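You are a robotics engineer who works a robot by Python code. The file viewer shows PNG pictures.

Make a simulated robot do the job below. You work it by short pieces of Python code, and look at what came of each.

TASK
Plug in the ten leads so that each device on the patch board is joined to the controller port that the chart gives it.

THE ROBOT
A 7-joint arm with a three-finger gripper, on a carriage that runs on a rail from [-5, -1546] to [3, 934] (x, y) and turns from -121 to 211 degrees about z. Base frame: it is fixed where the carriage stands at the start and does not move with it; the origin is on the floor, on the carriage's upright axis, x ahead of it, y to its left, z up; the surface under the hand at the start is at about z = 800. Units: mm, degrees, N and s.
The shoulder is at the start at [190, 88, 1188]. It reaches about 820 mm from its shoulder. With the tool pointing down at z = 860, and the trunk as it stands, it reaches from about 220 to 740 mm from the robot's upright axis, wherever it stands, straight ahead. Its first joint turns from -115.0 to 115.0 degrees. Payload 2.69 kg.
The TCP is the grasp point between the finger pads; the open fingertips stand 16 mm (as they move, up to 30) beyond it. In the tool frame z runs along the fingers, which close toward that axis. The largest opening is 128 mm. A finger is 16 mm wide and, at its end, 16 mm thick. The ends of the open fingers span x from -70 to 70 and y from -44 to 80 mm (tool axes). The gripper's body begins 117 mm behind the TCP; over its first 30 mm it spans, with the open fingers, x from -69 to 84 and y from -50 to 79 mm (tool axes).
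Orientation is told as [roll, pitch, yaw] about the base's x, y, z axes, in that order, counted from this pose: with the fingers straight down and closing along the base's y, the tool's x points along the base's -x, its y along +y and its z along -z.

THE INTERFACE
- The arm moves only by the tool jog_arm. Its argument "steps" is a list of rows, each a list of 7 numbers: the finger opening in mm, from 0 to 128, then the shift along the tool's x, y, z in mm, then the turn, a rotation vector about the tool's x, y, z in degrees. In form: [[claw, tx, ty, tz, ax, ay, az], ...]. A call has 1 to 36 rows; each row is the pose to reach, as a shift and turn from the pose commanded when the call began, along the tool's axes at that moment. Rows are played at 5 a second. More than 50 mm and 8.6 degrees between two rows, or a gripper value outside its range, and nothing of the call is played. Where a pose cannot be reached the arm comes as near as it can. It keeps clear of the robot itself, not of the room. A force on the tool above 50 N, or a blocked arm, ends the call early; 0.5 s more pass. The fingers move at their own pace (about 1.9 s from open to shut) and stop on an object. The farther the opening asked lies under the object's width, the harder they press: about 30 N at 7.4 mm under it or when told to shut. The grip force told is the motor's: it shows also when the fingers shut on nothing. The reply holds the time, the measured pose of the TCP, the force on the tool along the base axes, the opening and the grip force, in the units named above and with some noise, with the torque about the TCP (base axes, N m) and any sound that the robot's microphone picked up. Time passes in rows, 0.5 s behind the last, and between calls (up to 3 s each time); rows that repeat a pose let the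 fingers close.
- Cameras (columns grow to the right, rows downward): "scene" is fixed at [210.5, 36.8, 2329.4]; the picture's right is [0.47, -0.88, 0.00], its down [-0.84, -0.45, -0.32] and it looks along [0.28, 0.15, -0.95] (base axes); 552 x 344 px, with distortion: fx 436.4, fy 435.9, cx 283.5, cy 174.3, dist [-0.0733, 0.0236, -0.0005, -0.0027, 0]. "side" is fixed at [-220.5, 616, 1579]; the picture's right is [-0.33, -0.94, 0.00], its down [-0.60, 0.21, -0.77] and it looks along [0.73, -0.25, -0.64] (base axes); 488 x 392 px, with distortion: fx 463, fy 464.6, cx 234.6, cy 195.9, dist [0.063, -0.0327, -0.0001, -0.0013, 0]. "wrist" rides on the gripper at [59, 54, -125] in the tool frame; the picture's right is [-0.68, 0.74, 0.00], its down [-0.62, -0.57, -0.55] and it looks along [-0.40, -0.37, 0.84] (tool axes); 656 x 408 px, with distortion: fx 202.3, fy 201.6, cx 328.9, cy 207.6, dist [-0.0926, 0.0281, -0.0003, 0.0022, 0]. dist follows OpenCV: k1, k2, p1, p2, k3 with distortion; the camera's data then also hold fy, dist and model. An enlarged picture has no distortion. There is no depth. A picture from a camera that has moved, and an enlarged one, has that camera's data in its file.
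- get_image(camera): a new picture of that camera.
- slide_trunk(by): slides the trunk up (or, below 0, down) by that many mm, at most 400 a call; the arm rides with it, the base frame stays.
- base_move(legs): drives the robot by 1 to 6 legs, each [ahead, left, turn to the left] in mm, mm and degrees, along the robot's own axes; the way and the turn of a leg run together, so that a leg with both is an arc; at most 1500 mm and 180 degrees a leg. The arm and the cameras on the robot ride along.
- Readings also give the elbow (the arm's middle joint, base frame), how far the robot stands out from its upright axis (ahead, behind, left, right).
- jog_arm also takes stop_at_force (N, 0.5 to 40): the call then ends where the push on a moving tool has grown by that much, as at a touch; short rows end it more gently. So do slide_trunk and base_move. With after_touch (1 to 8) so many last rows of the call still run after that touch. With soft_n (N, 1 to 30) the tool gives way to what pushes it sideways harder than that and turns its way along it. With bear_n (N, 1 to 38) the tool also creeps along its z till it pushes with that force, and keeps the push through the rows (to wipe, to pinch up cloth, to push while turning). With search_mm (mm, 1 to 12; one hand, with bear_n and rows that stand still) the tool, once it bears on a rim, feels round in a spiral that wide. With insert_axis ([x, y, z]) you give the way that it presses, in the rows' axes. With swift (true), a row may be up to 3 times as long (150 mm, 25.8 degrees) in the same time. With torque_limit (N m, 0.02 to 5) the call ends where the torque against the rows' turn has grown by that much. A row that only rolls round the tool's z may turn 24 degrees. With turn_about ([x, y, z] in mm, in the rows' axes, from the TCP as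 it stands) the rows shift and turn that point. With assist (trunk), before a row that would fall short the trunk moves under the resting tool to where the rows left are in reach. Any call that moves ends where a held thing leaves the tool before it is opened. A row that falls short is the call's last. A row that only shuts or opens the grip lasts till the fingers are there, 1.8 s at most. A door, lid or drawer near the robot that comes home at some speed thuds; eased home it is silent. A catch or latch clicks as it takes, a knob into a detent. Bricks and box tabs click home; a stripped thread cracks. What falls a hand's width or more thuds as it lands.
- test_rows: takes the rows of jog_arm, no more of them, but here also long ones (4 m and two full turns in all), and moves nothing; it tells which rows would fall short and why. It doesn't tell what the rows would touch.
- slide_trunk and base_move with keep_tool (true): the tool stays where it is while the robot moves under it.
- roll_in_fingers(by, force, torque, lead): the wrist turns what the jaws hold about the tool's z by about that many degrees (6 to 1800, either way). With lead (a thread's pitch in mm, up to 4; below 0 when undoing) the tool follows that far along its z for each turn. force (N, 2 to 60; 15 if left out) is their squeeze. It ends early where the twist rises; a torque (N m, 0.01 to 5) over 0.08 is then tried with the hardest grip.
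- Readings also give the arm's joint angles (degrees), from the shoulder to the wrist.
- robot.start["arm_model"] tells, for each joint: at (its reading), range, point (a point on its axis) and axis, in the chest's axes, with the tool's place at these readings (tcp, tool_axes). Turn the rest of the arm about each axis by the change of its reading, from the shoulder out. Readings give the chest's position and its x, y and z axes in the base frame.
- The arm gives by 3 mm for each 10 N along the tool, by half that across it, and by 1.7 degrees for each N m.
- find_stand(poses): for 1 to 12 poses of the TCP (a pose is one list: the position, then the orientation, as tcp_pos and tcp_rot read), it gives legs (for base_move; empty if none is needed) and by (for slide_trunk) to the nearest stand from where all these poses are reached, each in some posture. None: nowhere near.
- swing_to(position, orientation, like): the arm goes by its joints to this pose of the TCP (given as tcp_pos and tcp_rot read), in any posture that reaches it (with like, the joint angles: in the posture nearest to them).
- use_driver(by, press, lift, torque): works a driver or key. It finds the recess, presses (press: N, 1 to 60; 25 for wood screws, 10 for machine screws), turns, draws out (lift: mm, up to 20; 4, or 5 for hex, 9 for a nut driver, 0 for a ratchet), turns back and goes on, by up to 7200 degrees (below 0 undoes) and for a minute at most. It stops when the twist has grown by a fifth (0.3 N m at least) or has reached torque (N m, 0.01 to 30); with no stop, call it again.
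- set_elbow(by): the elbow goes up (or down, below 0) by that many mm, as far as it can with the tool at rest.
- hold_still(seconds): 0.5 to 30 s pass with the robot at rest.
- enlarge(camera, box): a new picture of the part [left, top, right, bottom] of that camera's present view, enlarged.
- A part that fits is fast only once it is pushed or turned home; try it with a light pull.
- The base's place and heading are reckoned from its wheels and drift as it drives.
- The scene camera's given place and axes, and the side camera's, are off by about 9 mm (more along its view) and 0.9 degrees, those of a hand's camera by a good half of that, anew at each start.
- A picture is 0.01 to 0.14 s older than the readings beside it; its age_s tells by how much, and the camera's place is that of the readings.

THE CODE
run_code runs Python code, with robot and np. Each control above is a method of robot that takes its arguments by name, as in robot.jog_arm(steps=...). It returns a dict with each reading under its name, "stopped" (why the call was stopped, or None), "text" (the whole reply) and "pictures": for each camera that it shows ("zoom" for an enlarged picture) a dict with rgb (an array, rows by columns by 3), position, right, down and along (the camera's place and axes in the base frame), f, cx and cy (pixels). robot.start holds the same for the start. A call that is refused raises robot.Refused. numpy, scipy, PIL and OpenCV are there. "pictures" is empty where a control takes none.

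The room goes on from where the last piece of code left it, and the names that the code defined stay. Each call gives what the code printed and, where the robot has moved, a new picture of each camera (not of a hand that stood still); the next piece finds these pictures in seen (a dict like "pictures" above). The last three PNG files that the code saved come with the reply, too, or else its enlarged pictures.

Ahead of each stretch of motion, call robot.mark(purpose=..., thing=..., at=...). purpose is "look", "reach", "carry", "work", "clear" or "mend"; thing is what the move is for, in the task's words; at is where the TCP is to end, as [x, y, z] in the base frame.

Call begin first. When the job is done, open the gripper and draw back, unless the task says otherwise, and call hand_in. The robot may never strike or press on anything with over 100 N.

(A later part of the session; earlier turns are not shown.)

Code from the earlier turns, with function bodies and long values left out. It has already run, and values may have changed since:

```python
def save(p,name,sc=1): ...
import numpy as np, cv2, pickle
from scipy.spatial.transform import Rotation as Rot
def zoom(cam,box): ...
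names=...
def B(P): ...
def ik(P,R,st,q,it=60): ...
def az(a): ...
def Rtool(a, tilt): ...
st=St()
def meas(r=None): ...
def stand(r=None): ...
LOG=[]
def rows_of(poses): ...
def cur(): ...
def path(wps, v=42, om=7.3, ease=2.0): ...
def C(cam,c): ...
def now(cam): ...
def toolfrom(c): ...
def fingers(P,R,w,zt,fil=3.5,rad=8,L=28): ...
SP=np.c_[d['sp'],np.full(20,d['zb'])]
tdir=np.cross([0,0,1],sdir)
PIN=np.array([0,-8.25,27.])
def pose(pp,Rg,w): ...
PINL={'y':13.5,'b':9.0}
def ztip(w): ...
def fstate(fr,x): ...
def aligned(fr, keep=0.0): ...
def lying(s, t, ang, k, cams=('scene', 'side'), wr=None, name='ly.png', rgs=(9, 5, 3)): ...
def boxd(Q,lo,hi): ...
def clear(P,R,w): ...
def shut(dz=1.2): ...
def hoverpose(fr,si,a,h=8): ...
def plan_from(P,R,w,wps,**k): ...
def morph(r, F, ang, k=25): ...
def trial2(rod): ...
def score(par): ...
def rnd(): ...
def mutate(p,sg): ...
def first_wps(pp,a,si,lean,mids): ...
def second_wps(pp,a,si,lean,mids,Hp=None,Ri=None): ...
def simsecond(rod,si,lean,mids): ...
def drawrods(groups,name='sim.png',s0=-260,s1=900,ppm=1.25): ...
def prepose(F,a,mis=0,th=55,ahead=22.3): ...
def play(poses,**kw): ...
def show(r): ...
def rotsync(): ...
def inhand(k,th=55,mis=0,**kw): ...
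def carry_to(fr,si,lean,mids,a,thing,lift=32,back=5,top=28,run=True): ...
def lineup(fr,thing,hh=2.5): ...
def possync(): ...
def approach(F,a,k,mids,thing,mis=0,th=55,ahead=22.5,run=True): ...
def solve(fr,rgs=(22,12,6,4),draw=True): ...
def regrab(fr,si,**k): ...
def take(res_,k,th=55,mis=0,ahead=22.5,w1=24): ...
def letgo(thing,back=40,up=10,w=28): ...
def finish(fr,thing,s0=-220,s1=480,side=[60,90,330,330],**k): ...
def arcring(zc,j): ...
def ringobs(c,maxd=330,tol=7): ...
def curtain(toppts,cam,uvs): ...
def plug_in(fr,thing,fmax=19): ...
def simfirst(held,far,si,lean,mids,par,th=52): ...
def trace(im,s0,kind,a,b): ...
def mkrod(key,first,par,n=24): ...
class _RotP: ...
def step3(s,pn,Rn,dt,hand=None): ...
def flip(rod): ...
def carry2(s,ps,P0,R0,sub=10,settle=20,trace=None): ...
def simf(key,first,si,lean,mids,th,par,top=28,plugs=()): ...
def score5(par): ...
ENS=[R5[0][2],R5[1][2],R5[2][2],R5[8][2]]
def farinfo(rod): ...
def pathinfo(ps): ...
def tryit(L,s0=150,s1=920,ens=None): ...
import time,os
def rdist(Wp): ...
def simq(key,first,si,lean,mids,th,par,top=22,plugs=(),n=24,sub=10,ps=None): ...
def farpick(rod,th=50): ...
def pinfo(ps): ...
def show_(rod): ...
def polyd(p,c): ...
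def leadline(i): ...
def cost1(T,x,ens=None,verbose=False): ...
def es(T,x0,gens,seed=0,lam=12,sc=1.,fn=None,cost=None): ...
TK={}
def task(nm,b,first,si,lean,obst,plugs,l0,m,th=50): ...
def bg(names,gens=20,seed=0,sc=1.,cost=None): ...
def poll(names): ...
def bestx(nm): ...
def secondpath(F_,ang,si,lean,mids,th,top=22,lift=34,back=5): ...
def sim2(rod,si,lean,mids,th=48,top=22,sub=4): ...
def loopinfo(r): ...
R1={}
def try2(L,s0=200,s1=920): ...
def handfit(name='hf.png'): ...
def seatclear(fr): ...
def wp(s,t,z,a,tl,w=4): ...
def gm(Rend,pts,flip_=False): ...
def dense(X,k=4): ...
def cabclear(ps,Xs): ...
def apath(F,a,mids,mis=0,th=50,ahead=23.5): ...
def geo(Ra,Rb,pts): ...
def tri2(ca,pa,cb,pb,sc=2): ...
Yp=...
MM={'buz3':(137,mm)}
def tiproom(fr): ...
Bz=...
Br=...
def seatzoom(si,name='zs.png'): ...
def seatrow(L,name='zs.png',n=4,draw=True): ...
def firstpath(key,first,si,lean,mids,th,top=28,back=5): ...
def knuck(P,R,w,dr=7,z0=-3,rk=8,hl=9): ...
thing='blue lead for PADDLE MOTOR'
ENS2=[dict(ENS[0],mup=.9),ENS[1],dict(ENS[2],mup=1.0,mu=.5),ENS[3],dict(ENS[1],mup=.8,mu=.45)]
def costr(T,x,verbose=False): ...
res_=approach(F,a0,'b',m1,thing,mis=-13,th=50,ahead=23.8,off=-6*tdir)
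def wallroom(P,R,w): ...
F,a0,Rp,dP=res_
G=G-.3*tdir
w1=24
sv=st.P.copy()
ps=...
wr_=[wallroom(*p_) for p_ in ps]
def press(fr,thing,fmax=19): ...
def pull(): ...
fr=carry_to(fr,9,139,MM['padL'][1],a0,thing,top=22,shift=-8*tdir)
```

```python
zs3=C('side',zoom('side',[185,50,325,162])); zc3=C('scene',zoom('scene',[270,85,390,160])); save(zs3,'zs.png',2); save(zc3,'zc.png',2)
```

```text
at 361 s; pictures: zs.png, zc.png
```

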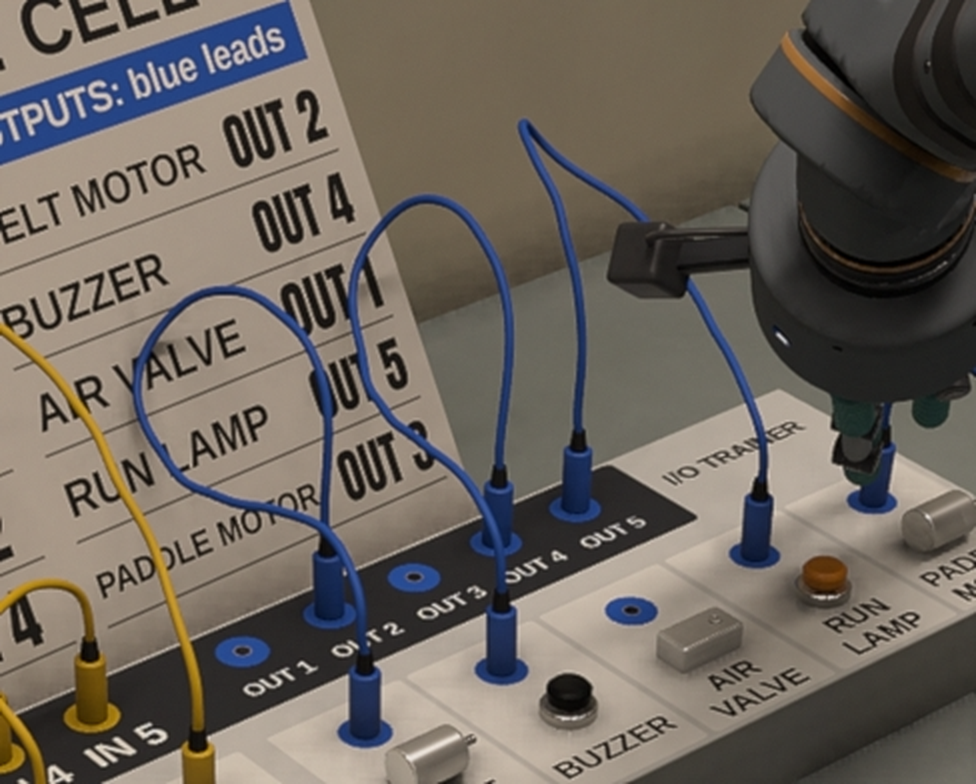

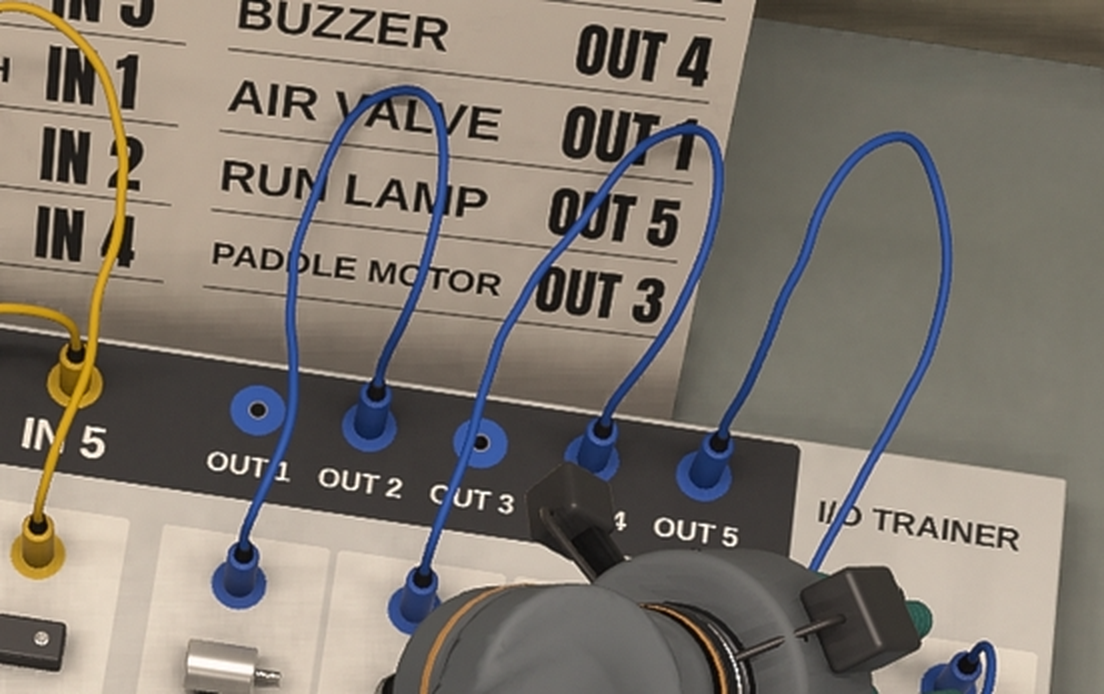

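```python
Bb=tri2(zs3,[(365,657),(360,585),(330,535),(270,510),(190,485),(145,425),(145,350),(190,298),(240,290),(300,330),(328,400),(327,480),(325,538)],zc3,[(244,548),(258,500),(283,440),(293,360),(294,260),(318,180),(355,115),(405,90),(438,125),(442,205),(422,280),(398,335),(378,385)])
print(Bb.round(0))
def sight(P,R,S,Xs):
    c=B(P+R@np.array([59,54,-125.]))[0]; X=np.vstack([dense(x,10) for x in Xs]); out=[]
    for tg in(B(S)[0],B(S)[0]+[0,0,20]):
        d=tg-c; L=np.linalg.norm(d); d/=L; u=(X-c)@d; ok=(u>5)&(u<L); e=np.linalg.norm(X-c-u[:,None]*d,axis=1); out.append(int(((e-2)*L/np.maximum(u,1))[ok].min()))
    return out
cab=[Bz[:,:3],Bb[:,:3],Yp[:,:3],Br[:,:3]]
for si,leans in((17,(200,208,214,220,226)),(15,(160,168,176,184,215,226))):
    for th in(47,51):
        for lean in leans:
            pp_=[pose(SP[si]+[0,0,z],Rtool(lean,th-90),w_) for z,w_ in((24,16),(41,16),(26,24))]; P,R,_=pp_[0]
            print(names[si],th,lean,'reach',rdist(P-280*R[:,2]).round(0),'plugs',round(clear(*pp_[2])['plugs']),'cables',cabclear(pp_,cab),'sight',sight(*pp_[1][:2],SP[si],cab))
```

```text
[[369.   1. 880.   0.]
 [372.   7. 908.   0.]
 [378.  34. 916.   0.]
 [377.  72. 910.   1.]
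 [372. 118. 902.   0.]
 [380. 160. 909.   0.]
 [387. 167. 938.   2.]
 [409. 166. 955.   0.]
 [420. 146. 963.   0.]
 [424. 111. 958.   0.]
 [420.  88. 938.   0.]
 [415.  83. 905.   0.]
 [413.  81. 879.   0.]]
OUT3 47 200 reach [465.] plugs 9 cables [-2, -2, 2] sight [32, 24]
OUT3 47 208 reach [476.] plugs 13 cables [-6, -4, -1] sight [17, 12]
OUT3 47 214 reach [488.] plugs 11 cables [-6, -3, -3] sight [5, 3]
OUT3 47 220 reach [502.] plugs 10 cables [-3, -4, -2] sight [0, 0]
OUT3 47 226 reach [518.] plugs 9 cables [0, -5, 0] sight [13, 10]
OUT3 51 200 reach [481.] plugs 13 cables [0, -1, 1] sight [31, 23]
OUT3 51 208 reach [491.] plugs 13 cables [-4, -2, -1] sight [18, 13]
OUT3 51 214 reach [501.] plugs 12 cables [-4, -3, -3] sight [6, 4]
OUT3 51 220 reach [514.] plugs 10 cables [-3, -5, -2] sight [-2, 0]
OUT3 51 226 reach [529.] plugs 10 cables [0, -6, -1] sight [9, 7]
OUT1 47 160 reach [493.] plugs 22 cables [0, -3, -2] sight [43, 30]
OUT1 47 168 reach [474.] plugs 20 cables [4, -7, 3] sight [21, 11]
OUT1 47 176 reach [459.] plugs 18 cables [0, -10, -1] sight [-2, 1]
OUT1 47 184 reach [449.] plugs 12 cables [-5, -9, -3] sight [20, 24]
OUT1 47 215 reach [464.] plugs 8 cables [1, -1, 1] sight [39, 36]
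OUT1 47 226 reach [488.] plugs 9 cables [-1, 1, 3] sight [16, 17]
OUT1 51 160 reach [504.] plugs 22 cables [1, -5, 0] sight [37, 24]
OUT1 51 168 reach [487.] plugs 20 cables [5, -9, 1] sight [17, 6]
OUT1 51 176 reach [474.] plugs 18 cables [0, -11, 0] sight [-2, 4]
OUT1 51 184 reach [465.] plugs 16 cables [-4, -9, -3] sight [21, 25]
OUT1 51 215 reach [478.] plugs 12 cables [0, -2, 1] sight [42, 36]
OUT1 51 226 reach [500.] plugs 10 cables [1, 0, 6] sight [20, 20]
at 361 s; pictures: none, as the robot has not moved
```

```python
F,a0,_=lying(813,-113,36,'b',cams=('scene','side'),name=None)
R1['padB']=[simq(('b',1),'left',9,139,MM['padL'][1],50,p,n=18,sub=4) for p in ENS]; print([show_(r) for r in R1['padB']])
print(B(cur()[0]))
m1=gm(Rtool(a0,45),[(600,-62,950,.12),(625,-165,965,.42),(710,-192,920,.75)])
print(cabclear(apath(F,a0,m1,th=50),[r.nodes() for r in R1['padB']]),cabclear(apath(F,a0,m1,th=50),[Br[:,:3]]))
approach(F,a0,'b',m1,thing,th=50,ahead=24,run=False)
g1=geo(Rtool(a0,47),Rtool(207,-40),[(690,-160,900,.25),(560,-135,950,.62),(497,-40,945,.92),(476,35,910,1)])
G2=try2([('padB',17,207,g1,50,7)],s0=300,s1=800)
print(cabclear(G2[0][0].pi[-16:],[Bz[:,:3]]),cabclear(G2[0][0].pi[-20:],[Br[:,:3]]))
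```

```text
plug front [ 812.76 -112.93  806.92] heading 36.1 az 325.3 pitch 1.2 [59, 52]
['(791,-109,809) 30° d425 c29', '(788,-113,809) 30° d420 c32', '(784,-115,809) 28° d420 c31', '(787,-120,809) 30° d414 c38']
[[638.09 -18.71 908.03]]
turn 171.0 about tool z 171.0
[-8, -6, 3, 13, 20, 28, 35, 41, 44, 47, 49, 50, 52, 56, 62, 69, 74, 75, 77, 77, 78, 79, 73, 61, 46, 23, 16] [33, 36, 52, 68, 83, 98, 113, 127, 139, 149, 154, 157, 162, 167, 173, 181, 189, 196, 204, 210, 208, 202, 196, 191, 189, 186, 183]
27 rows; ik err 120.0 q end [-53.  84.  97.   2. -13.  42. 172.] min [-77.  17.  31.   2. -56.   9.  98.] max [-14. 108.  97.  99.  -9.  57. 172.] max step 38.0 {'table': (22, 26), 'board': (44, 0), 'dev': (25, 0), 'chart': (159, 0), 'plugs': (32, 0)}
   grasp ik 123.5 [-47.  78. 100.   2. -12.  39. 172.] {'table': 2, 'board': 54, 'dev': 100, 'chart': 939, 'plugs': 144}
would fall short: row 22, 23, 24, 25, 26, 27 (row 22: joint 4, 7 at its end (1 is at the shoulder); short by 7.0 mm and 4.0 degrees; another posture of the arm reaches the last pose; with assist the robot looks for a place from which the rows are in reach)
padB ['apex(574,92,169)', 'apex(571,81,172)', 'apex(573,87,173)', 'apex(573,102,162)'] [ 26. 486.  24.] seat {'board': 4, 'dev': 41, 'plugs': 15} 485
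[213, 199, 185, 171, 154, 134, 112, 89, 59, 26, 5, -6, -4, -5, -2, -7] [169, 163, 157, 151, 146, 143, 140, 135, 126, 116, 104, 95, 88, 81, 70, 68, 68, 67, 67, 66]
at 361 s; pictures: scene, wrist, side, sim.png
```

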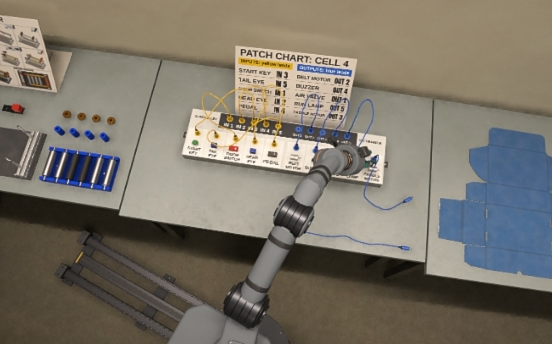

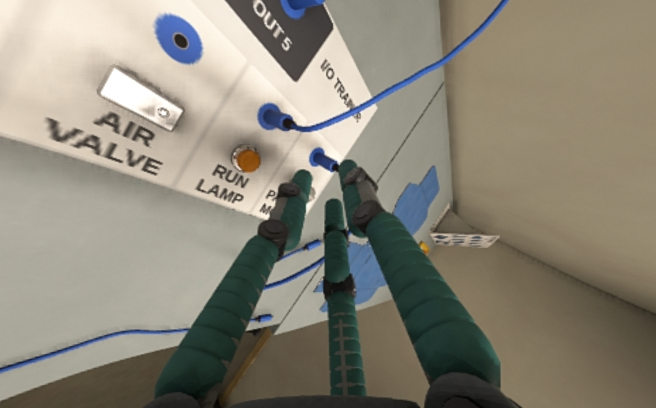

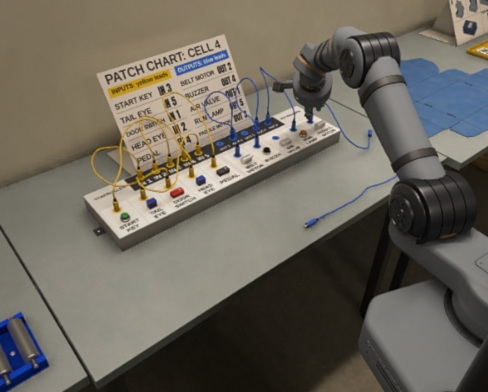

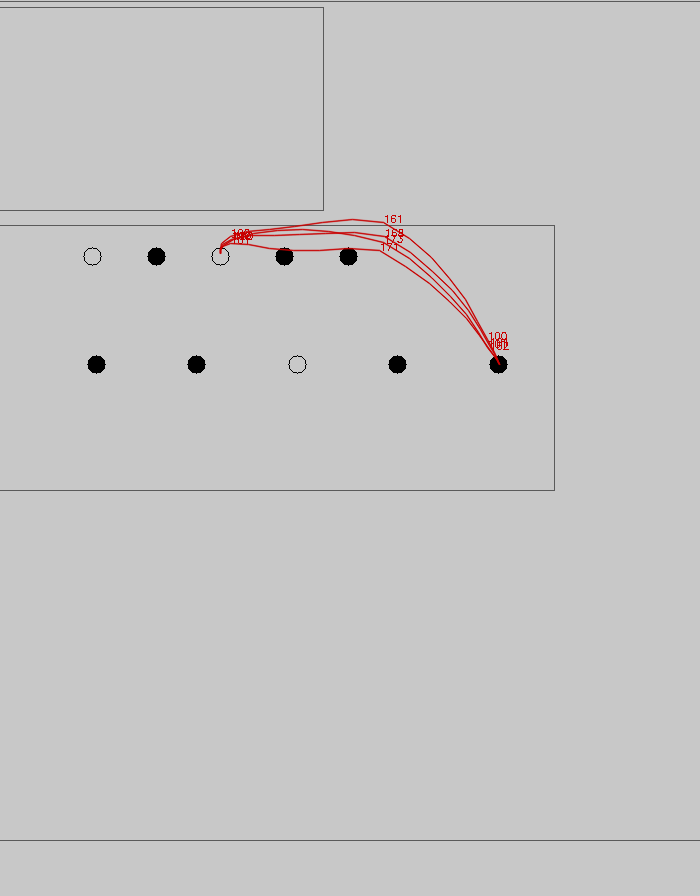

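```python
pp,Rg=cur(); b_=B(pp-30*Rg[:,2])[0]
m1=[(*b_,Rg,None)]+gm(Rtool(a0,45),[(598,-85,960,.14),(630,-170,962,.43),(712,-190,918,.76)],flip_=True)
print(cabclear(apath(F,a0,m1,th=50),[r.nodes() for r in R1['padB']]))
res_=approach(F,a0,'b',m1,thing,th=50,ahead=24)
```

```text
turn 189.0 about tool z -189.0
[-8, -3, 10, 18, 23, 27, 32, 38, 40, 43, 46, 50, 53, 56, 60, 64, 69, 75, 82, 88, 89, 89, 88, 87, 84, 78, 64, 46, 23, 16]
30 rows; ik err 0.0 q end [   5.   13.   56.   94. -151.   26.    1.] min [ -16.   13.   22.   71. -151.   16.  -15.] max [  5.  19.  56. 115. -52.  33.  96.] max step 18.0 {'table': (22, 29), 'board': (47, 0), 'dev': (28, 0), 'chart': (162, 0), 'plugs': (34, 0)}
   grasp ik 0.0 [   6.   13.   61.   88. -151.   25.    1.] {'table': 2, 'board': 54, 'dev': 100, 'chart': 939, 'plugs': 144}
would fall short: row 27, 28, 29, 30 (row 27: joint 4, 7 at its end (1 is at the shoulder); short by 3.0 mm and 34.0 degrees; another posture of the arm reaches the last pose; with assist the robot looks for a place from which the rows are in reach)
at 361 s; pictures: scene, wrist, side
```

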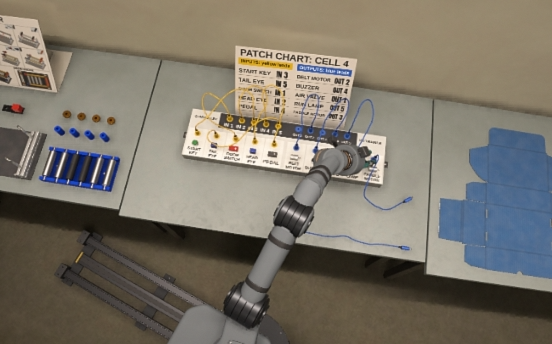

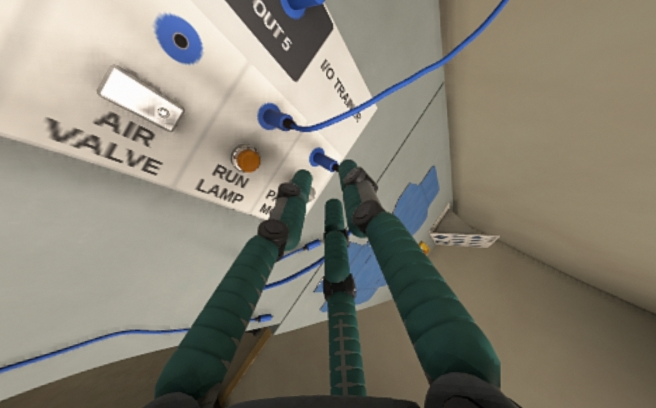

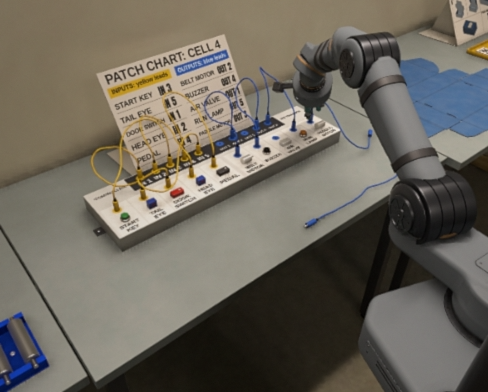

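```python
def qtrace(ps,q=None):
    q=np.array(st.r['joint angles']) if q is None else q; Q=[]
    for P,R,w in ps: q,e=ik(P,R,stand(),q,80); Q.append(q)
    return np.array(Q)
def rollR(Rref,zaz,ztilt,Rbase):
    # turn Rbase by the least rotation so that its z points to (zaz, ztilt)
    z=Rtool(zaz,ztilt)[:,2]; v=np.cross(Rbase[:,2],z); return Rot.from_rotvec(v/max(np.linalg.norm(v),1e-9)*np.arcsin(np.linalg.norm(v))).as_matrix()@Rbase
V={}
for nm,mis,th,zz_ in(('a',-6,49,[(312,36),(300,36),(303,40)]),('b',-9,48,[(310,34),(295,32),(298,38)]),('c',0,50,[(310,34),(295,32),(300,38)])):
    g=gm(Rtool(a0+mis,th-5),[(600,-85,960,.14),(650,-165,950,.43),(725,-175,905,.76)],flip_=True)
    m=[(*b_,Rg,None)]+[(s,t,z,rollR(None,*k,R_),None) for (s,t,z,R_,_),k in zip(g,zz_)]
    ps=apath(F,a0,m,mis=mis,th=th); Q=qtrace(ps); V[nm]=(m,mis,th)
    print(nm,len(ps),'q5',Q[::2,4].round(0),'q6',Q[::2,5].round(0),rdist([P-280*R[:,2] for P,R,w in ps]).max().round(0),robot.test_rows(steps=rows_of(ps))['text'][:90]); print('  ',cabclear(ps,[r.nodes() for r in R1['padB']]))
```

```text
turn 185.0 about tool z -184.0
a 30 q5 [ -52.  -51.  -53.  -54.  -55.  -57.  -59.  -61.  -63.  -66.  -69.  -76.  -86.  -96. -120.] q6 [33. 40. 50. 53. 53. 52. 52. 50. 47. 44. 41. 36. 30. 25. 27.] 461.0 would fall short: row 28, 29, 30 (row 28: joint 4, 7 at its end (1 is at the shoulder); sh
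   [-8, -3, 9, 18, 24, 28, 32, 30, 30, 30, 33, 38, 44, 49, 54, 58, 62, 67, 73, 79, 83, 82, 79, 76, 72, 68, 60, 46, 24, 17]
turn 182.0 about tool z -182.0
b 30 q5 [ -52.  -50.  -50.  -51.  -51.  -52.  -53.  -55.  -57.  -60.  -62.  -68.  -76.  -84. -107.] q6 [33. 41. 54. 59. 59. 59. 61. 59. 56. 52. 49. 42. 36. 29. 28.] 462.0 would fall short: row 28, 29, 30 (row 28: joint 4, 7 at its end (1 is at the shoulder); sh
   [-8, -3, 9, 19, 24, 29, 33, 30, 30, 31, 33, 38, 44, 49, 55, 58, 63, 67, 73, 79, 84, 82, 78, 75, 71, 66, 60, 46, 24, 18]
turn 189.0 about tool z -189.0
c 31 q5 [ -52.  -50.  -50.  -51.  -51.  -52.  -53.  -55.  -57.  -59.  -62.  -67.  -80.  -98. -119. -137.] q6 [33. 41. 54. 59. 59. 59. 61. 59. 56. 52. 48. 41. 32. 25. 20. 29.] 462.0 would fall short: row 28, 29, 30, 31 (row 28: joint 4, 7 at its end (1 is at the shoulder)
   [-8, -3, 9, 19, 24, 29, 33, 31, 30, 31, 33, 37, 43, 48, 53, 58, 62, 66, 72, 77, 83, 82, 80, 78, 75, 73, 69, 58, 45, 23, 16]
at 361 s; pictures: scene, wrist, side
```

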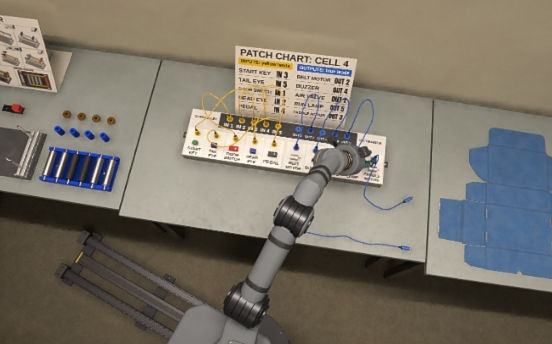

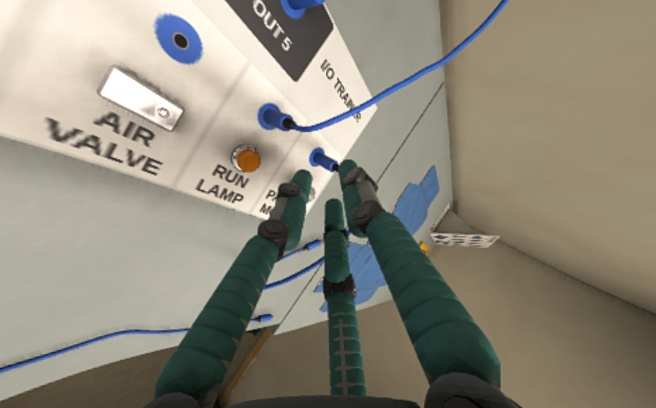

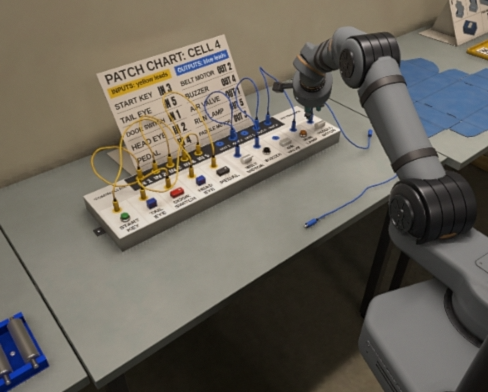

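```python
def rows_of(poses):
    out=[]; pv=np.zeros(3)
    for P,R,w in poses:
        v=Rot.from_matrix(st.R.T@R).as_rotvec(); n=np.linalg.norm(v)
        if n>1 and np.linalg.norm(v/n*(n-2*np.pi)-pv)<np.linalg.norm(v-pv): v=v/n*(n-2*np.pi)
        pv=v; out.append([float(np.clip(w,0,128))]+[float(u) for u in np.r_[st.R.T@(P-st.P),np.degrees(v)]])
    return out
V['o']=(m1,0,50)
for nm,(m,mis,th) in V.items():
    ps=apath(F,a0,m,mis=mis,th=th); rw=np.array(rows_of(ps)); print(nm,np.linalg.norm(np.diff(rw[:,4:],axis=0),axis=1).max().round(1),robot.test_rows(steps=rows_of(ps))['text'][:150],qtrace(ps)[-1].round(0))
```

```text
a 7.4 every row is in reach [  15.   -4.   57.   90. -124.   29.  -17.]
b 7.4 every row is in reach [  16.   -5.   57.   87. -112.   29.  -27.]
c 7.7 every row is in reach [  27.  -17.   56.   93. -137.   29.   -8.]
o 7.2 every row is in reach [   5.   13.   56.   94. -151.   26.    1.]
at 361 s; pictures: scene, wrist, side
```

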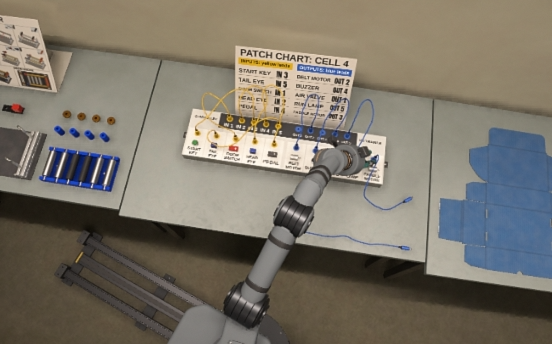

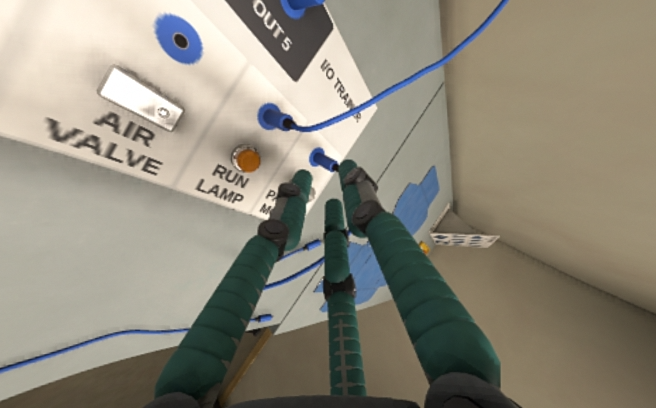

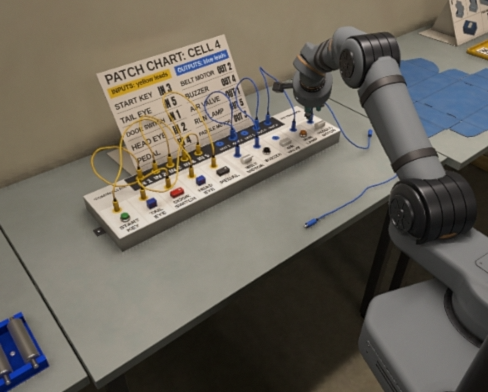

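```python
m,mis,th=V['a']; qe=qtrace(apath(F,a0,m,mis=mis,th=th))[-1]
Rp,G,pre=prepose(F,a0,mis,th,24); P0,R0,_=pose(G,Rp,4); Ri=Rtool(207,-41)
g1=geo(Rtool(a0+mis,th-3),Ri,[(690,-160,900,.25),(560,-135,950,.62),(497,-40,945,.92),(476,35,910,1)])
ps=plan_from(P0,R0,4,[(G+[0,0,32],Rtool(a0+mis,th-3),4)]+[wp(*k) for k in g1]+[(SP[17]+[0,0,42],Ri,4)]); Q=qtrace(ps,qe); print(Q[:,4].round(0),Q[:,5].round(0),Q[:,6].round(0),sep='\n')
if Q[:,5].min()>14: res_=approach(F,a0,'b',m,thing,mis=mis,th=th,ahead=24)
```

```text
[-119.  -97.  -77.  -66.  -58.  -49.  -39.  -31.  -25.  -20.  -15.  -10.   -4.    2.    8.   15.   21.   28.   35.   39.   39.   33.   31.]
[26. 21. 22. 23. 24. 25. 29. 32. 35. 37. 39. 39. 39. 37. 36. 34. 33. 31. 29. 28. 27. 29. 30.]
[-22. -44. -57. -60. -61. -63. -66. -68. -68. -68. -66. -63. -61. -58. -56. -54. -53. -51. -48. -46. -41. -35. -33.]
30 rows; ik err 0.0 q end [  15.   -4.   57.   90. -125.   29.  -17.] min [ -15.   -4.   34.   71. -125.   23.  -38.] max [ 15.  17.  57.  95. -51.  53.  96.] max step 19.0 {'table': (22, 29), 'board': (47, 0), 'dev': (28, 0), 'chart': (162, 0), 'plugs': (33, 0)}
   grasp ik 0.0 [  15.   -3.   62.   85. -124.   28.  -18.] {'table': 2, 'board': 48, 'dev': 92, 'chart': 331, 'plugs': 138}
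t 367.0 stop - P [780.6, -172.5, 857.0] F [-0.1, -0.7, -0.1] w 27.4 g 0.0 q [14.7, -3.6, 56.2, 90.5, -124.1, 28.9, -17.9] chest [-0.5, 85.9, 1083.8] []
    err [ 0.9  -1.91  3.35] [-0.19 -0.02 -0.08]
plug [ 812.63 -112.83  807.09] moved [0.05 0.15 0.17] az 325.3 pitch -0.3 tool-cmd [0.86 2.81 3.29] [-0.25  0.06 -0.23] [59, 0, 17] [128, 0, 31]
at 367 s; pictures: scene, wrist, side, free.png
```

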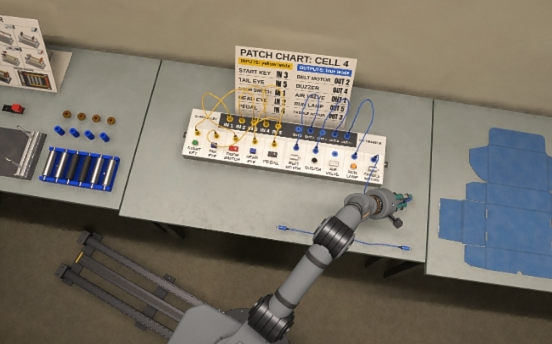

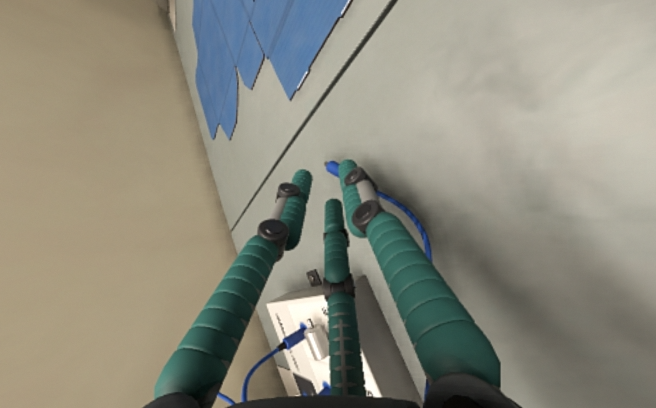

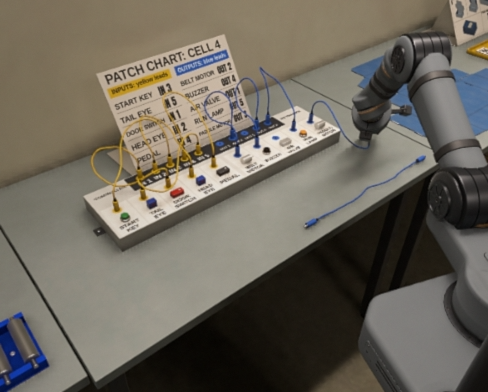

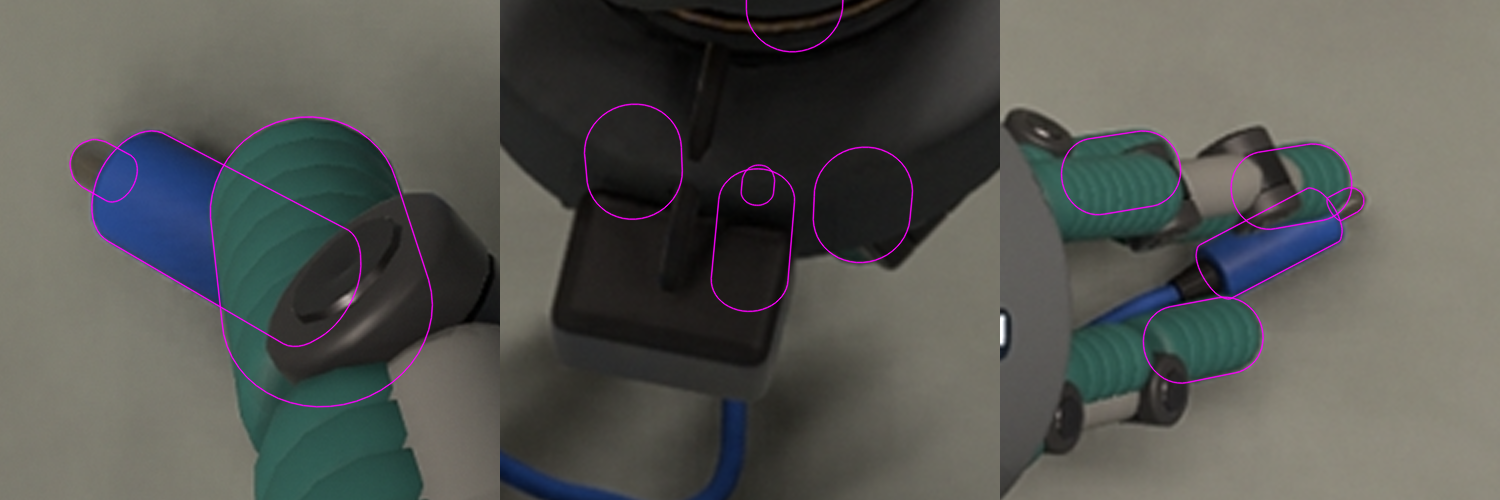

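```python
a0=res_[1]; fr=take(res_,'b',th=49,mis=-6,ahead=24)
if fr:
    fr1=fr; g1=geo(Rtool(a0-6,46),hoverpose(fr,17,204)[1],[(690,-160,900,.25),(560,-135,948,.62),(497,-40,940,.92),(476,35,908,1)])
    ps=carry_to(fr,17,204,g1,a0,thing,top=7,run=False)
    if ps:
        print(cabclear(ps[-10:],cab),sight(*ps[-1][:2],SP[17],cab),rdist(ps[-1][0]-280*ps[-1][1][:,2]))
        fr=carry_to(fr,17,204,g1,a0,thing,top=7)
        if fr: seatclear(fr); print(tiproom(fr))
```

```text
t 369.5 stop stopped in row 8: the force on the tool changed by as much as was aske P [789.8, -183.4, 833.4] F [0.6, 0.6, -0.4] w 24.6 g 0.1 q [15.5, -3.6, 61.5, 85.1, -125.1, 28.3, -17.2] chest [-0.5, 85.8, 1083.8] []
touch at pinch z 809.6, plug axis 807.1
t 370.4 stop - P [788.6, -182.0, 831.2] F [-0.2, 0.3, 0.0] w 16.6 g 29.7 q [15.8, -3.8, 61.5, 85.5, -125.7, 28.5, -16.6] chest [-0.4, 85.9, 1083.8] []
    err [-1.45 -2.71 -1.12] [-0.18 -0.1  -0.01]
tool-given [-0.47  3.08 -0.54 -0.01  0.01  0.03] | in hand: side -0.0 up -1.5 ahead 26.5 pitch 5.4 yaw 5.3 dw -1.2 | rings 0 False med res 0.23 [[61, 20], [0, 0], [2, 0]]
24 rows; ik err 0.1 q end [  1.  -2.  60.  59.  30.  35. -29.] min [   1.   -5.   28.   59. -120.   21.  -70.] max [ 15.   4.  60.  93.  39.  44. -21.] max step 19.0 {'table': (15, 0), 'board': (28, 23), 'dev': (43, 20), 'chart': (53, 23), 'plugs': (25, 23)}
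   seated: {'table': 51, 'board': 7, 'dev': 41, 'chart': 42, 'plugs': 15}
[133, 125, 114, 103, 87, 58, 26, 6, -5, -8] [16, 11] [487.59]
24 rows; ik err 0.1 q end [  1.  -2.  60.  59.  30.  35. -29.] min [   1.   -5.   28.   59. -120.   21.  -70.] max [ 15.   4.  60.  93.  39.  44. -21.] max step 19.0 {'table': (15, 0), 'board': (28, 23), 'dev': (43, 20), 'chart': (53, 23), 'plugs': (25, 23)}
   seated: {'table': 51, 'board': 7, 'dev': 41, 'chart': 42, 'plugs': 15}
t 375.7 stop - P [860.6, 180.2, 900.5] F [0.2, 0.3, -0.2] w 16.6 g 29.3 q [2.2, -3.1, 60.1, 59.7, 31.3, 34.2, -29.8] chest [-0.5, 85.7, 1083.8] []
    err [-0.36 -3.39 -3.88] [-0.02  0.15 -0.27]
tool-given [-1.81  2.78 -0.4   0.01 -0.04  0.13] | in hand: side 0.1 up -1.7 ahead 26.5 pitch 6.0 yaw 6.0 dw -1.1 | rings 6 False med res 0.31 [[52, 0], [18, 3], [4, 0]]
tip-socket [-1.52 -1.64  4.63] lean deg [-0.35 -0.87] | tool-cmd [-1.57 -1.01 -3.86] [-0.    0.04 -0.15]
seated {'table': 54.7, 'board': 10.4, 'dev': 44.0, 'chart': 42.5, 'plugs': 16.5} reach [487.]
5.430207888466699
at 376 s; pictures: scene, wrist, side, fit.png
```

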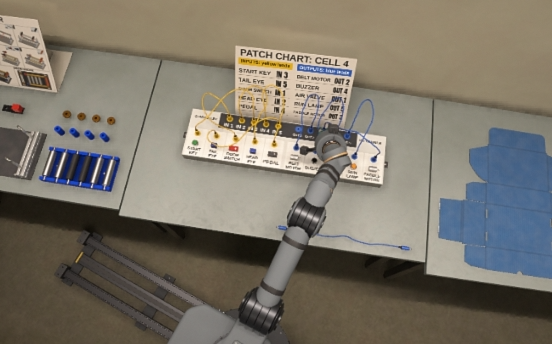

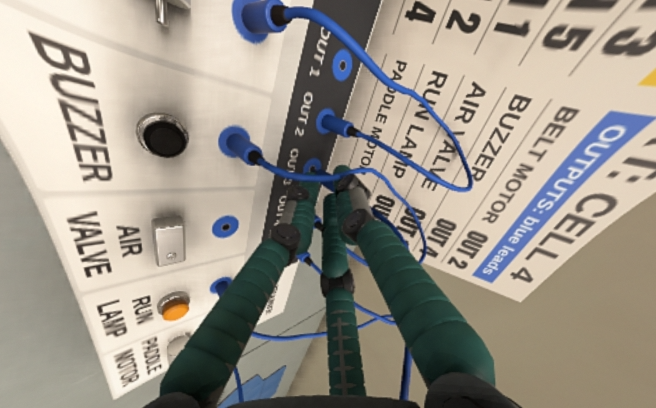

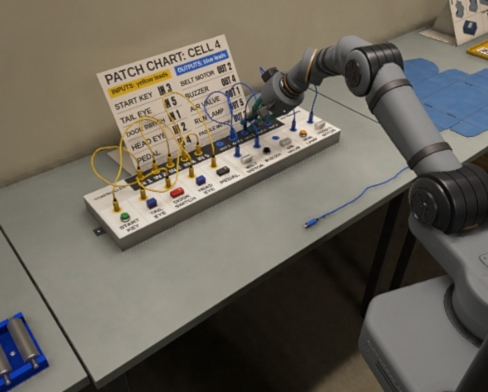

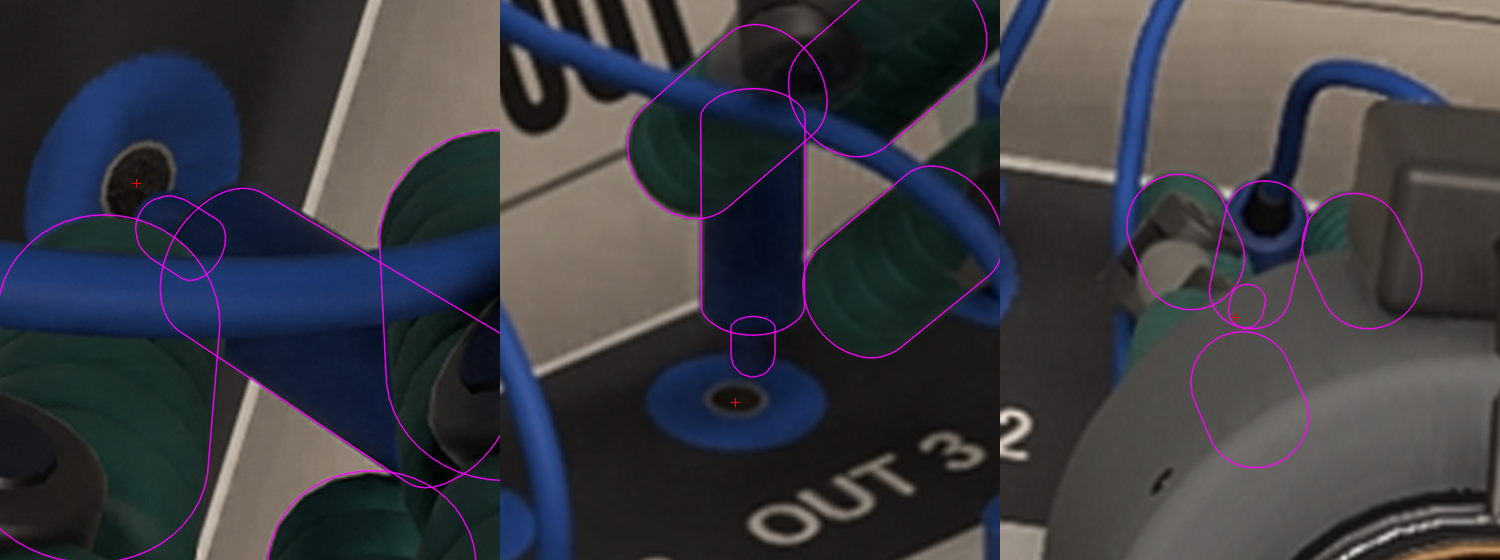

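```python
f2,ok=finish(fr,thing,s0=250,s1=920,side=[150,40,420,260]); seatrow([17,16,6,9],'zs2.png')
```

```text
t 376.8 stop - P [862.1, 181.6, 898.2] F [0.6, 0.4, -0.6] w 16.6 g 30.3 q [2.4, -3.2, 60.7, 58.7, 32.1, 34.6, -30.4] chest [-0.5, 85.9, 1083.8] []
    err [-0.07 -2.86 -4.04] [-0.31  0.34 -0.21]
tool-given [-1.15  1.78  1.77  0.11 -0.14  0.1 ] | in hand: side 0.1 up -1.8 ahead 26.5 pitch 6.2 yaw 6.0 dw -1.0 | rings 5 False med res 0.32 [[49, 1], [18, 0], [6, 0]]
tip-socket [0.73 0.1  4.6 ] lean deg [-0.23 -0.19] | tool-cmd [-0.72 -0.81 -1.96] [-0.17  0.15 -0.13]
t 379.5 stop stopped in row 11: the force on the tool changed by as much as was ask P [863.5, 181.2, 883.9] F [-1.8, -0.2, 3.3] w 16.6 g 29.9 q [4.9, -6.1, 61.7, 61.9, 41.8, 29.9, -37.8] chest [-1.1, 86.0, 1085.6] ['heard: snap']
    err [ 6.95 -2.29 -0.53] [ 0.25 -1.12 -0.19]
t 381.2 stop stopped in row 6: the force on the tool changed by as much as was aske P [860.1, 180.2, 885.0] F [0.7, -0.7, -2.6] w 16.6 g 29.7 q [3.8, -4.9, 61.4, 61.2, 37.8, 31.4, -34.8] chest [0.4, 86.7, 1085.7] []
    err [ 0.07 -3.81 -0.54] [-0.34 -0.11 -0.21]
4 rings; tool-cmd [-0.24 -1.75  0.57] pinch over socket [-0.68 -1.15 26.13] depth if not slipped 9.4
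snap True held True
t 382.7 stop - P [837.3, 166.4, 926.6] F [-0.5, -0.2, -0.4] w 28.1 g 0.1 q [6.0, -6.4, 51.7, 72.0, 40.0, 30.8, -37.3] chest [0.1, 86.7, 1085.7] []
    err [ 0.05 -3.84  1.21] [-0.37 -0.2  -0.31]
at 383 s; pictures: scene, wrist, side, top.png, side.png, zs2.png
```

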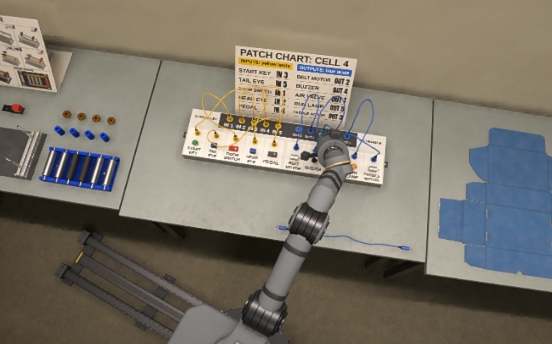

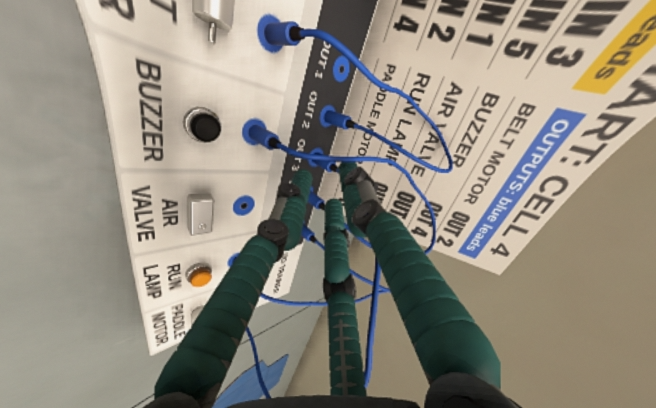

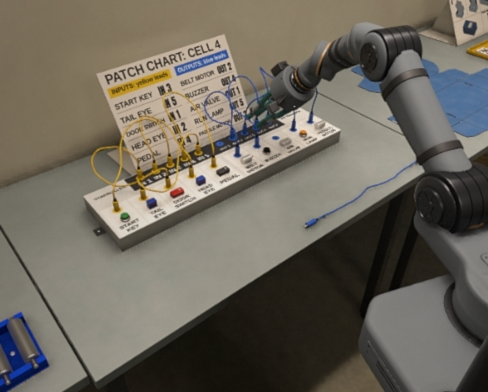

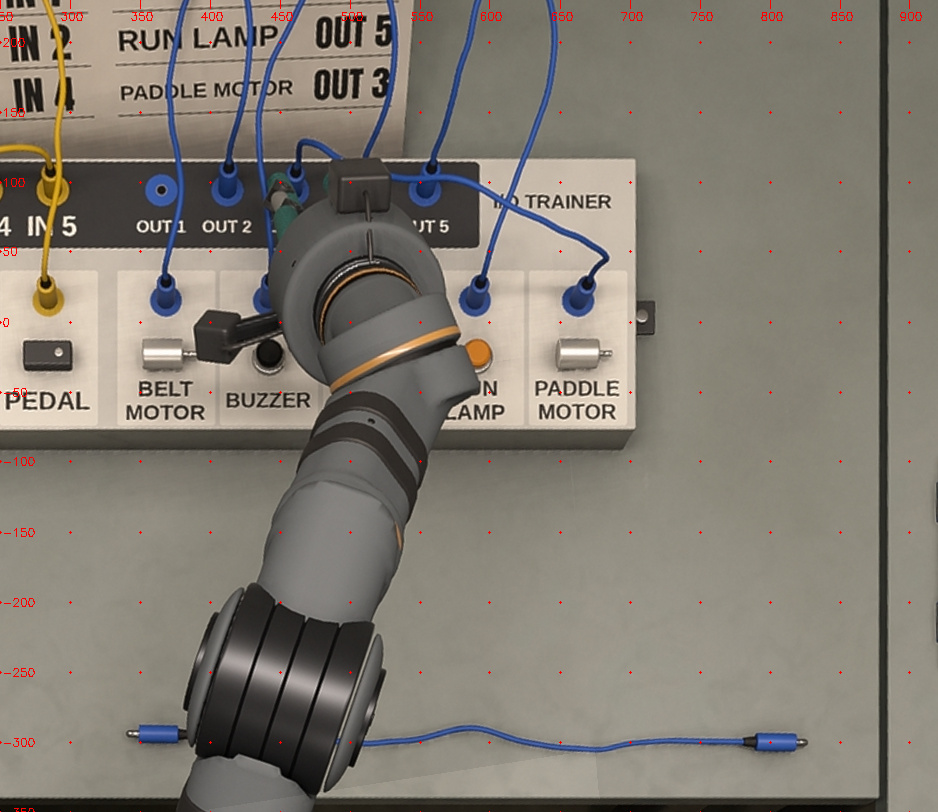

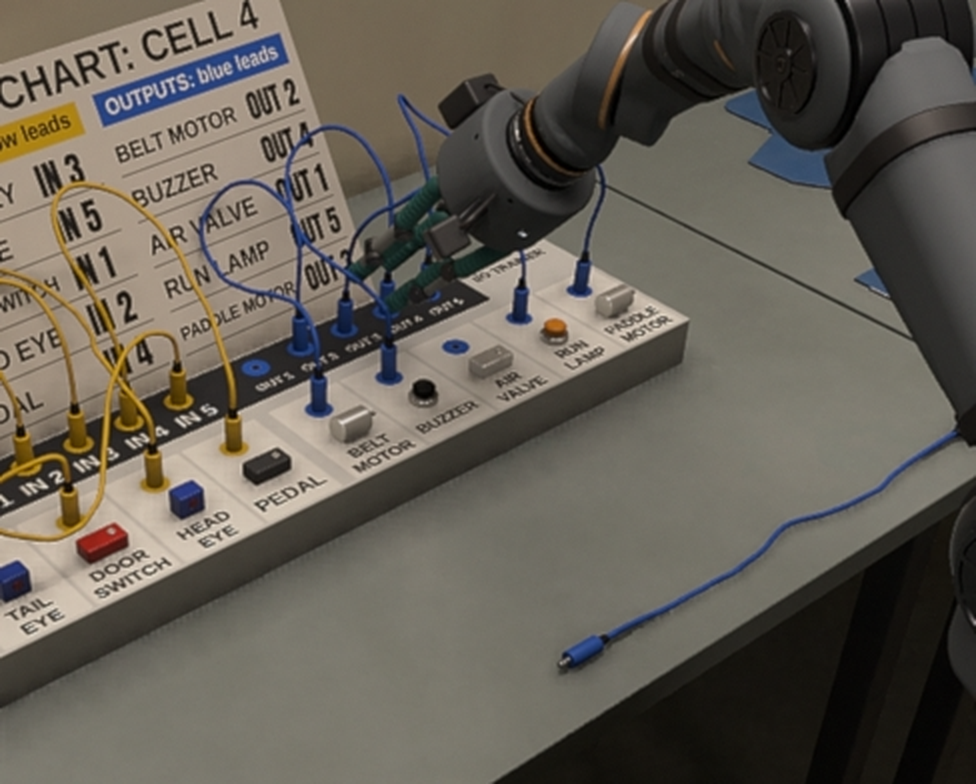

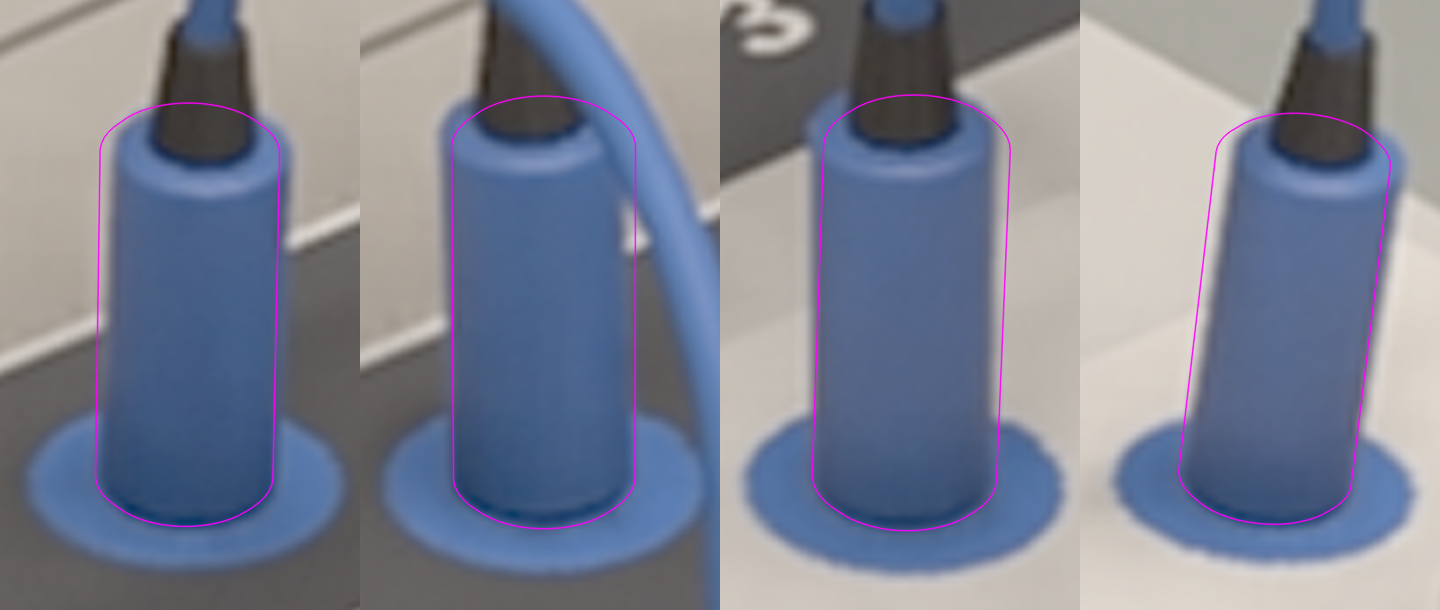

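```python
for lean in(132,136,140,143,146):
    pp_=[pose(SP[7]+[0,0,z],Rtool(lean,-40),w_) for z,w_ in((24,16),(41,16),(35,16),(26,24))]; P,R,_=pp_[0]
    print(lean,{k:round(v) for k,v in clear(P,R,16).items()},rdist(P-280*R[:,2]).round(0),cabclear(pp_,cab),[sight(*pp_[i][:2],SP[7],cab) for i in(1,2)])
TK['airA']=dict(b=5,first='left',si=7,lean=(140,144),obst=[],plugs=[],th=50,kl=.004,dmax=462,x0=np.r_[142,bestx('air5')[1:]])
TK['airB']=dict(TK['airA'],x0=np.r_[142,np.ravel([(300,-205,858,94,36),(230,-200,890,79,33),(440,-165,912,86,5),(525,-62,920,133,-31)])].astype(float))
for nm in('airA','airB'): cost1(dict(TK[nm],cut=1e9),TK[nm]['x0'],ens=ENS2,verbose=True)
pr=[bg(['airA'],22,seed=1,sc=.7,cost=costr),bg(['airB'],22,seed=2,sc=.7,cost=costr)]
time.sleep(260); poll(['airA','airB'])
```

```text
132 {'table': 48, 'board': 4, 'dev': 6, 'chart': 94, 'plugs': 18} [502.] [17, 24, 23, 17] [[4, 17], [1, 14]]
136 {'table': 48, 'board': 4, 'dev': 6, 'chart': 94, 'plugs': 21} [490.] [18, 26, 25, 18] [[7, 20], [5, 17]]
140 {'table': 48, 'board': 4, 'dev': 6, 'chart': 95, 'plugs': 24} [478.] [19, 29, 26, 20] [[15, 23], [13, 21]]
143 {'table': 48, 'board': 4, 'dev': 5, 'chart': 95, 'plugs': 26} [469.] [21, 30, 27, 20] [[20, 27], [19, 25]]
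146 {'table': 48, 'board': 4, 'dev': 3, 'chart': 96, 'plugs': 28} [461.] [22, 30, 29, 22] [[25, 31], [24, 29]]
rows 28 d 474 clear 17 ['(762,-284,807) -48° d556 c51', '(698,-279,808) -27° d450 c94', '(715,-286,807) -34° d479 c85', '(689,-283,809) -30° d455 c92', '(774,-273,807) -53° d592 c38'] [61.7  0.   4.5  0.  88.5]
rows 27 d 480 clear 17 ['(742,-299,807) -59° d579 c44', '(706,-292,809) -35° d476 c86', '(715,-297,807) -51° d536 c55', '(690,-294,809) -39° d484 c78', '(749,-292,807) -60° d590 c40'] [79.8  3.3 47.5  8.1 86.9]
airA 8 1.02 6.8 141.0 [[293, -188, 863, 98, 41], [225, -262, 863, 78, 35], [408, -190, 906, 77, -12], [544, -99, 916, 127, -43]]
airB 7 0.63 7.1 142.0 [[309, -203, 861, 95, 35], [196, -227, 897, 63, 36], [448, -176, 914, 73, 5], [539, -69, 926, 136, -32]]
at 383 s; pictures: none, as the robot has not moved
```

```python
for p_ in pr: p_.join(135)
poll(['airA','airB']); G_=[]
for nm in('airA','airB'): G_.append(cost1(dict(TK[nm],cut=1e9),bestx(nm),ens=ENS2+ENS[::2],verbose=True))
drawrods(G_,s0=200,s1=920,ppm=1.3)
```

```text
airA 18 0.47 6.6 141.0 [[294, -190, 857, 99, 41], [215, -266, 869, 82, 34], [390, -215, 914, 84, -8], [530, -114, 911, 117, -40]]
airB 16 0.52 6.6 140.0 [[320, -199, 857, 97, 38], [213, -213, 898, 69, 33], [418, -166, 930, 76, 7], [537, -70, 932, 128, -31]]
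rows 29 d 482 clear 17 ['(682,-287,809) -33° d463 c88', '(657,-286,809) -30° d445 c94', '(651,-286,808) -31° d448 c92', '(651,-291,809) -33° d454 c90', '(694,-286,809) -31° d458 c93', '(658,-290,809) -33° d456 c90', '(635,-281,808) -30° d445 c90'] [0. 0. 0. 0. 0. 0. 0.]
rows 30 d 487 clear 17 ['(668,-291,809) -34° d462 c88', '(634,-275,809) -27° d438 c90', '(635,-278,808) -29° d444 c89', '(625,-284,809) -32° d450 c87', '(689,-291,809) -33° d462 c92', '(637,-281,809) -31° d450 c87', '(616,-274,809) -29° d444 c86'] [0. 0. 0. 0. 0. 0. 0.]
at 383 s; pictures: sim.png
```

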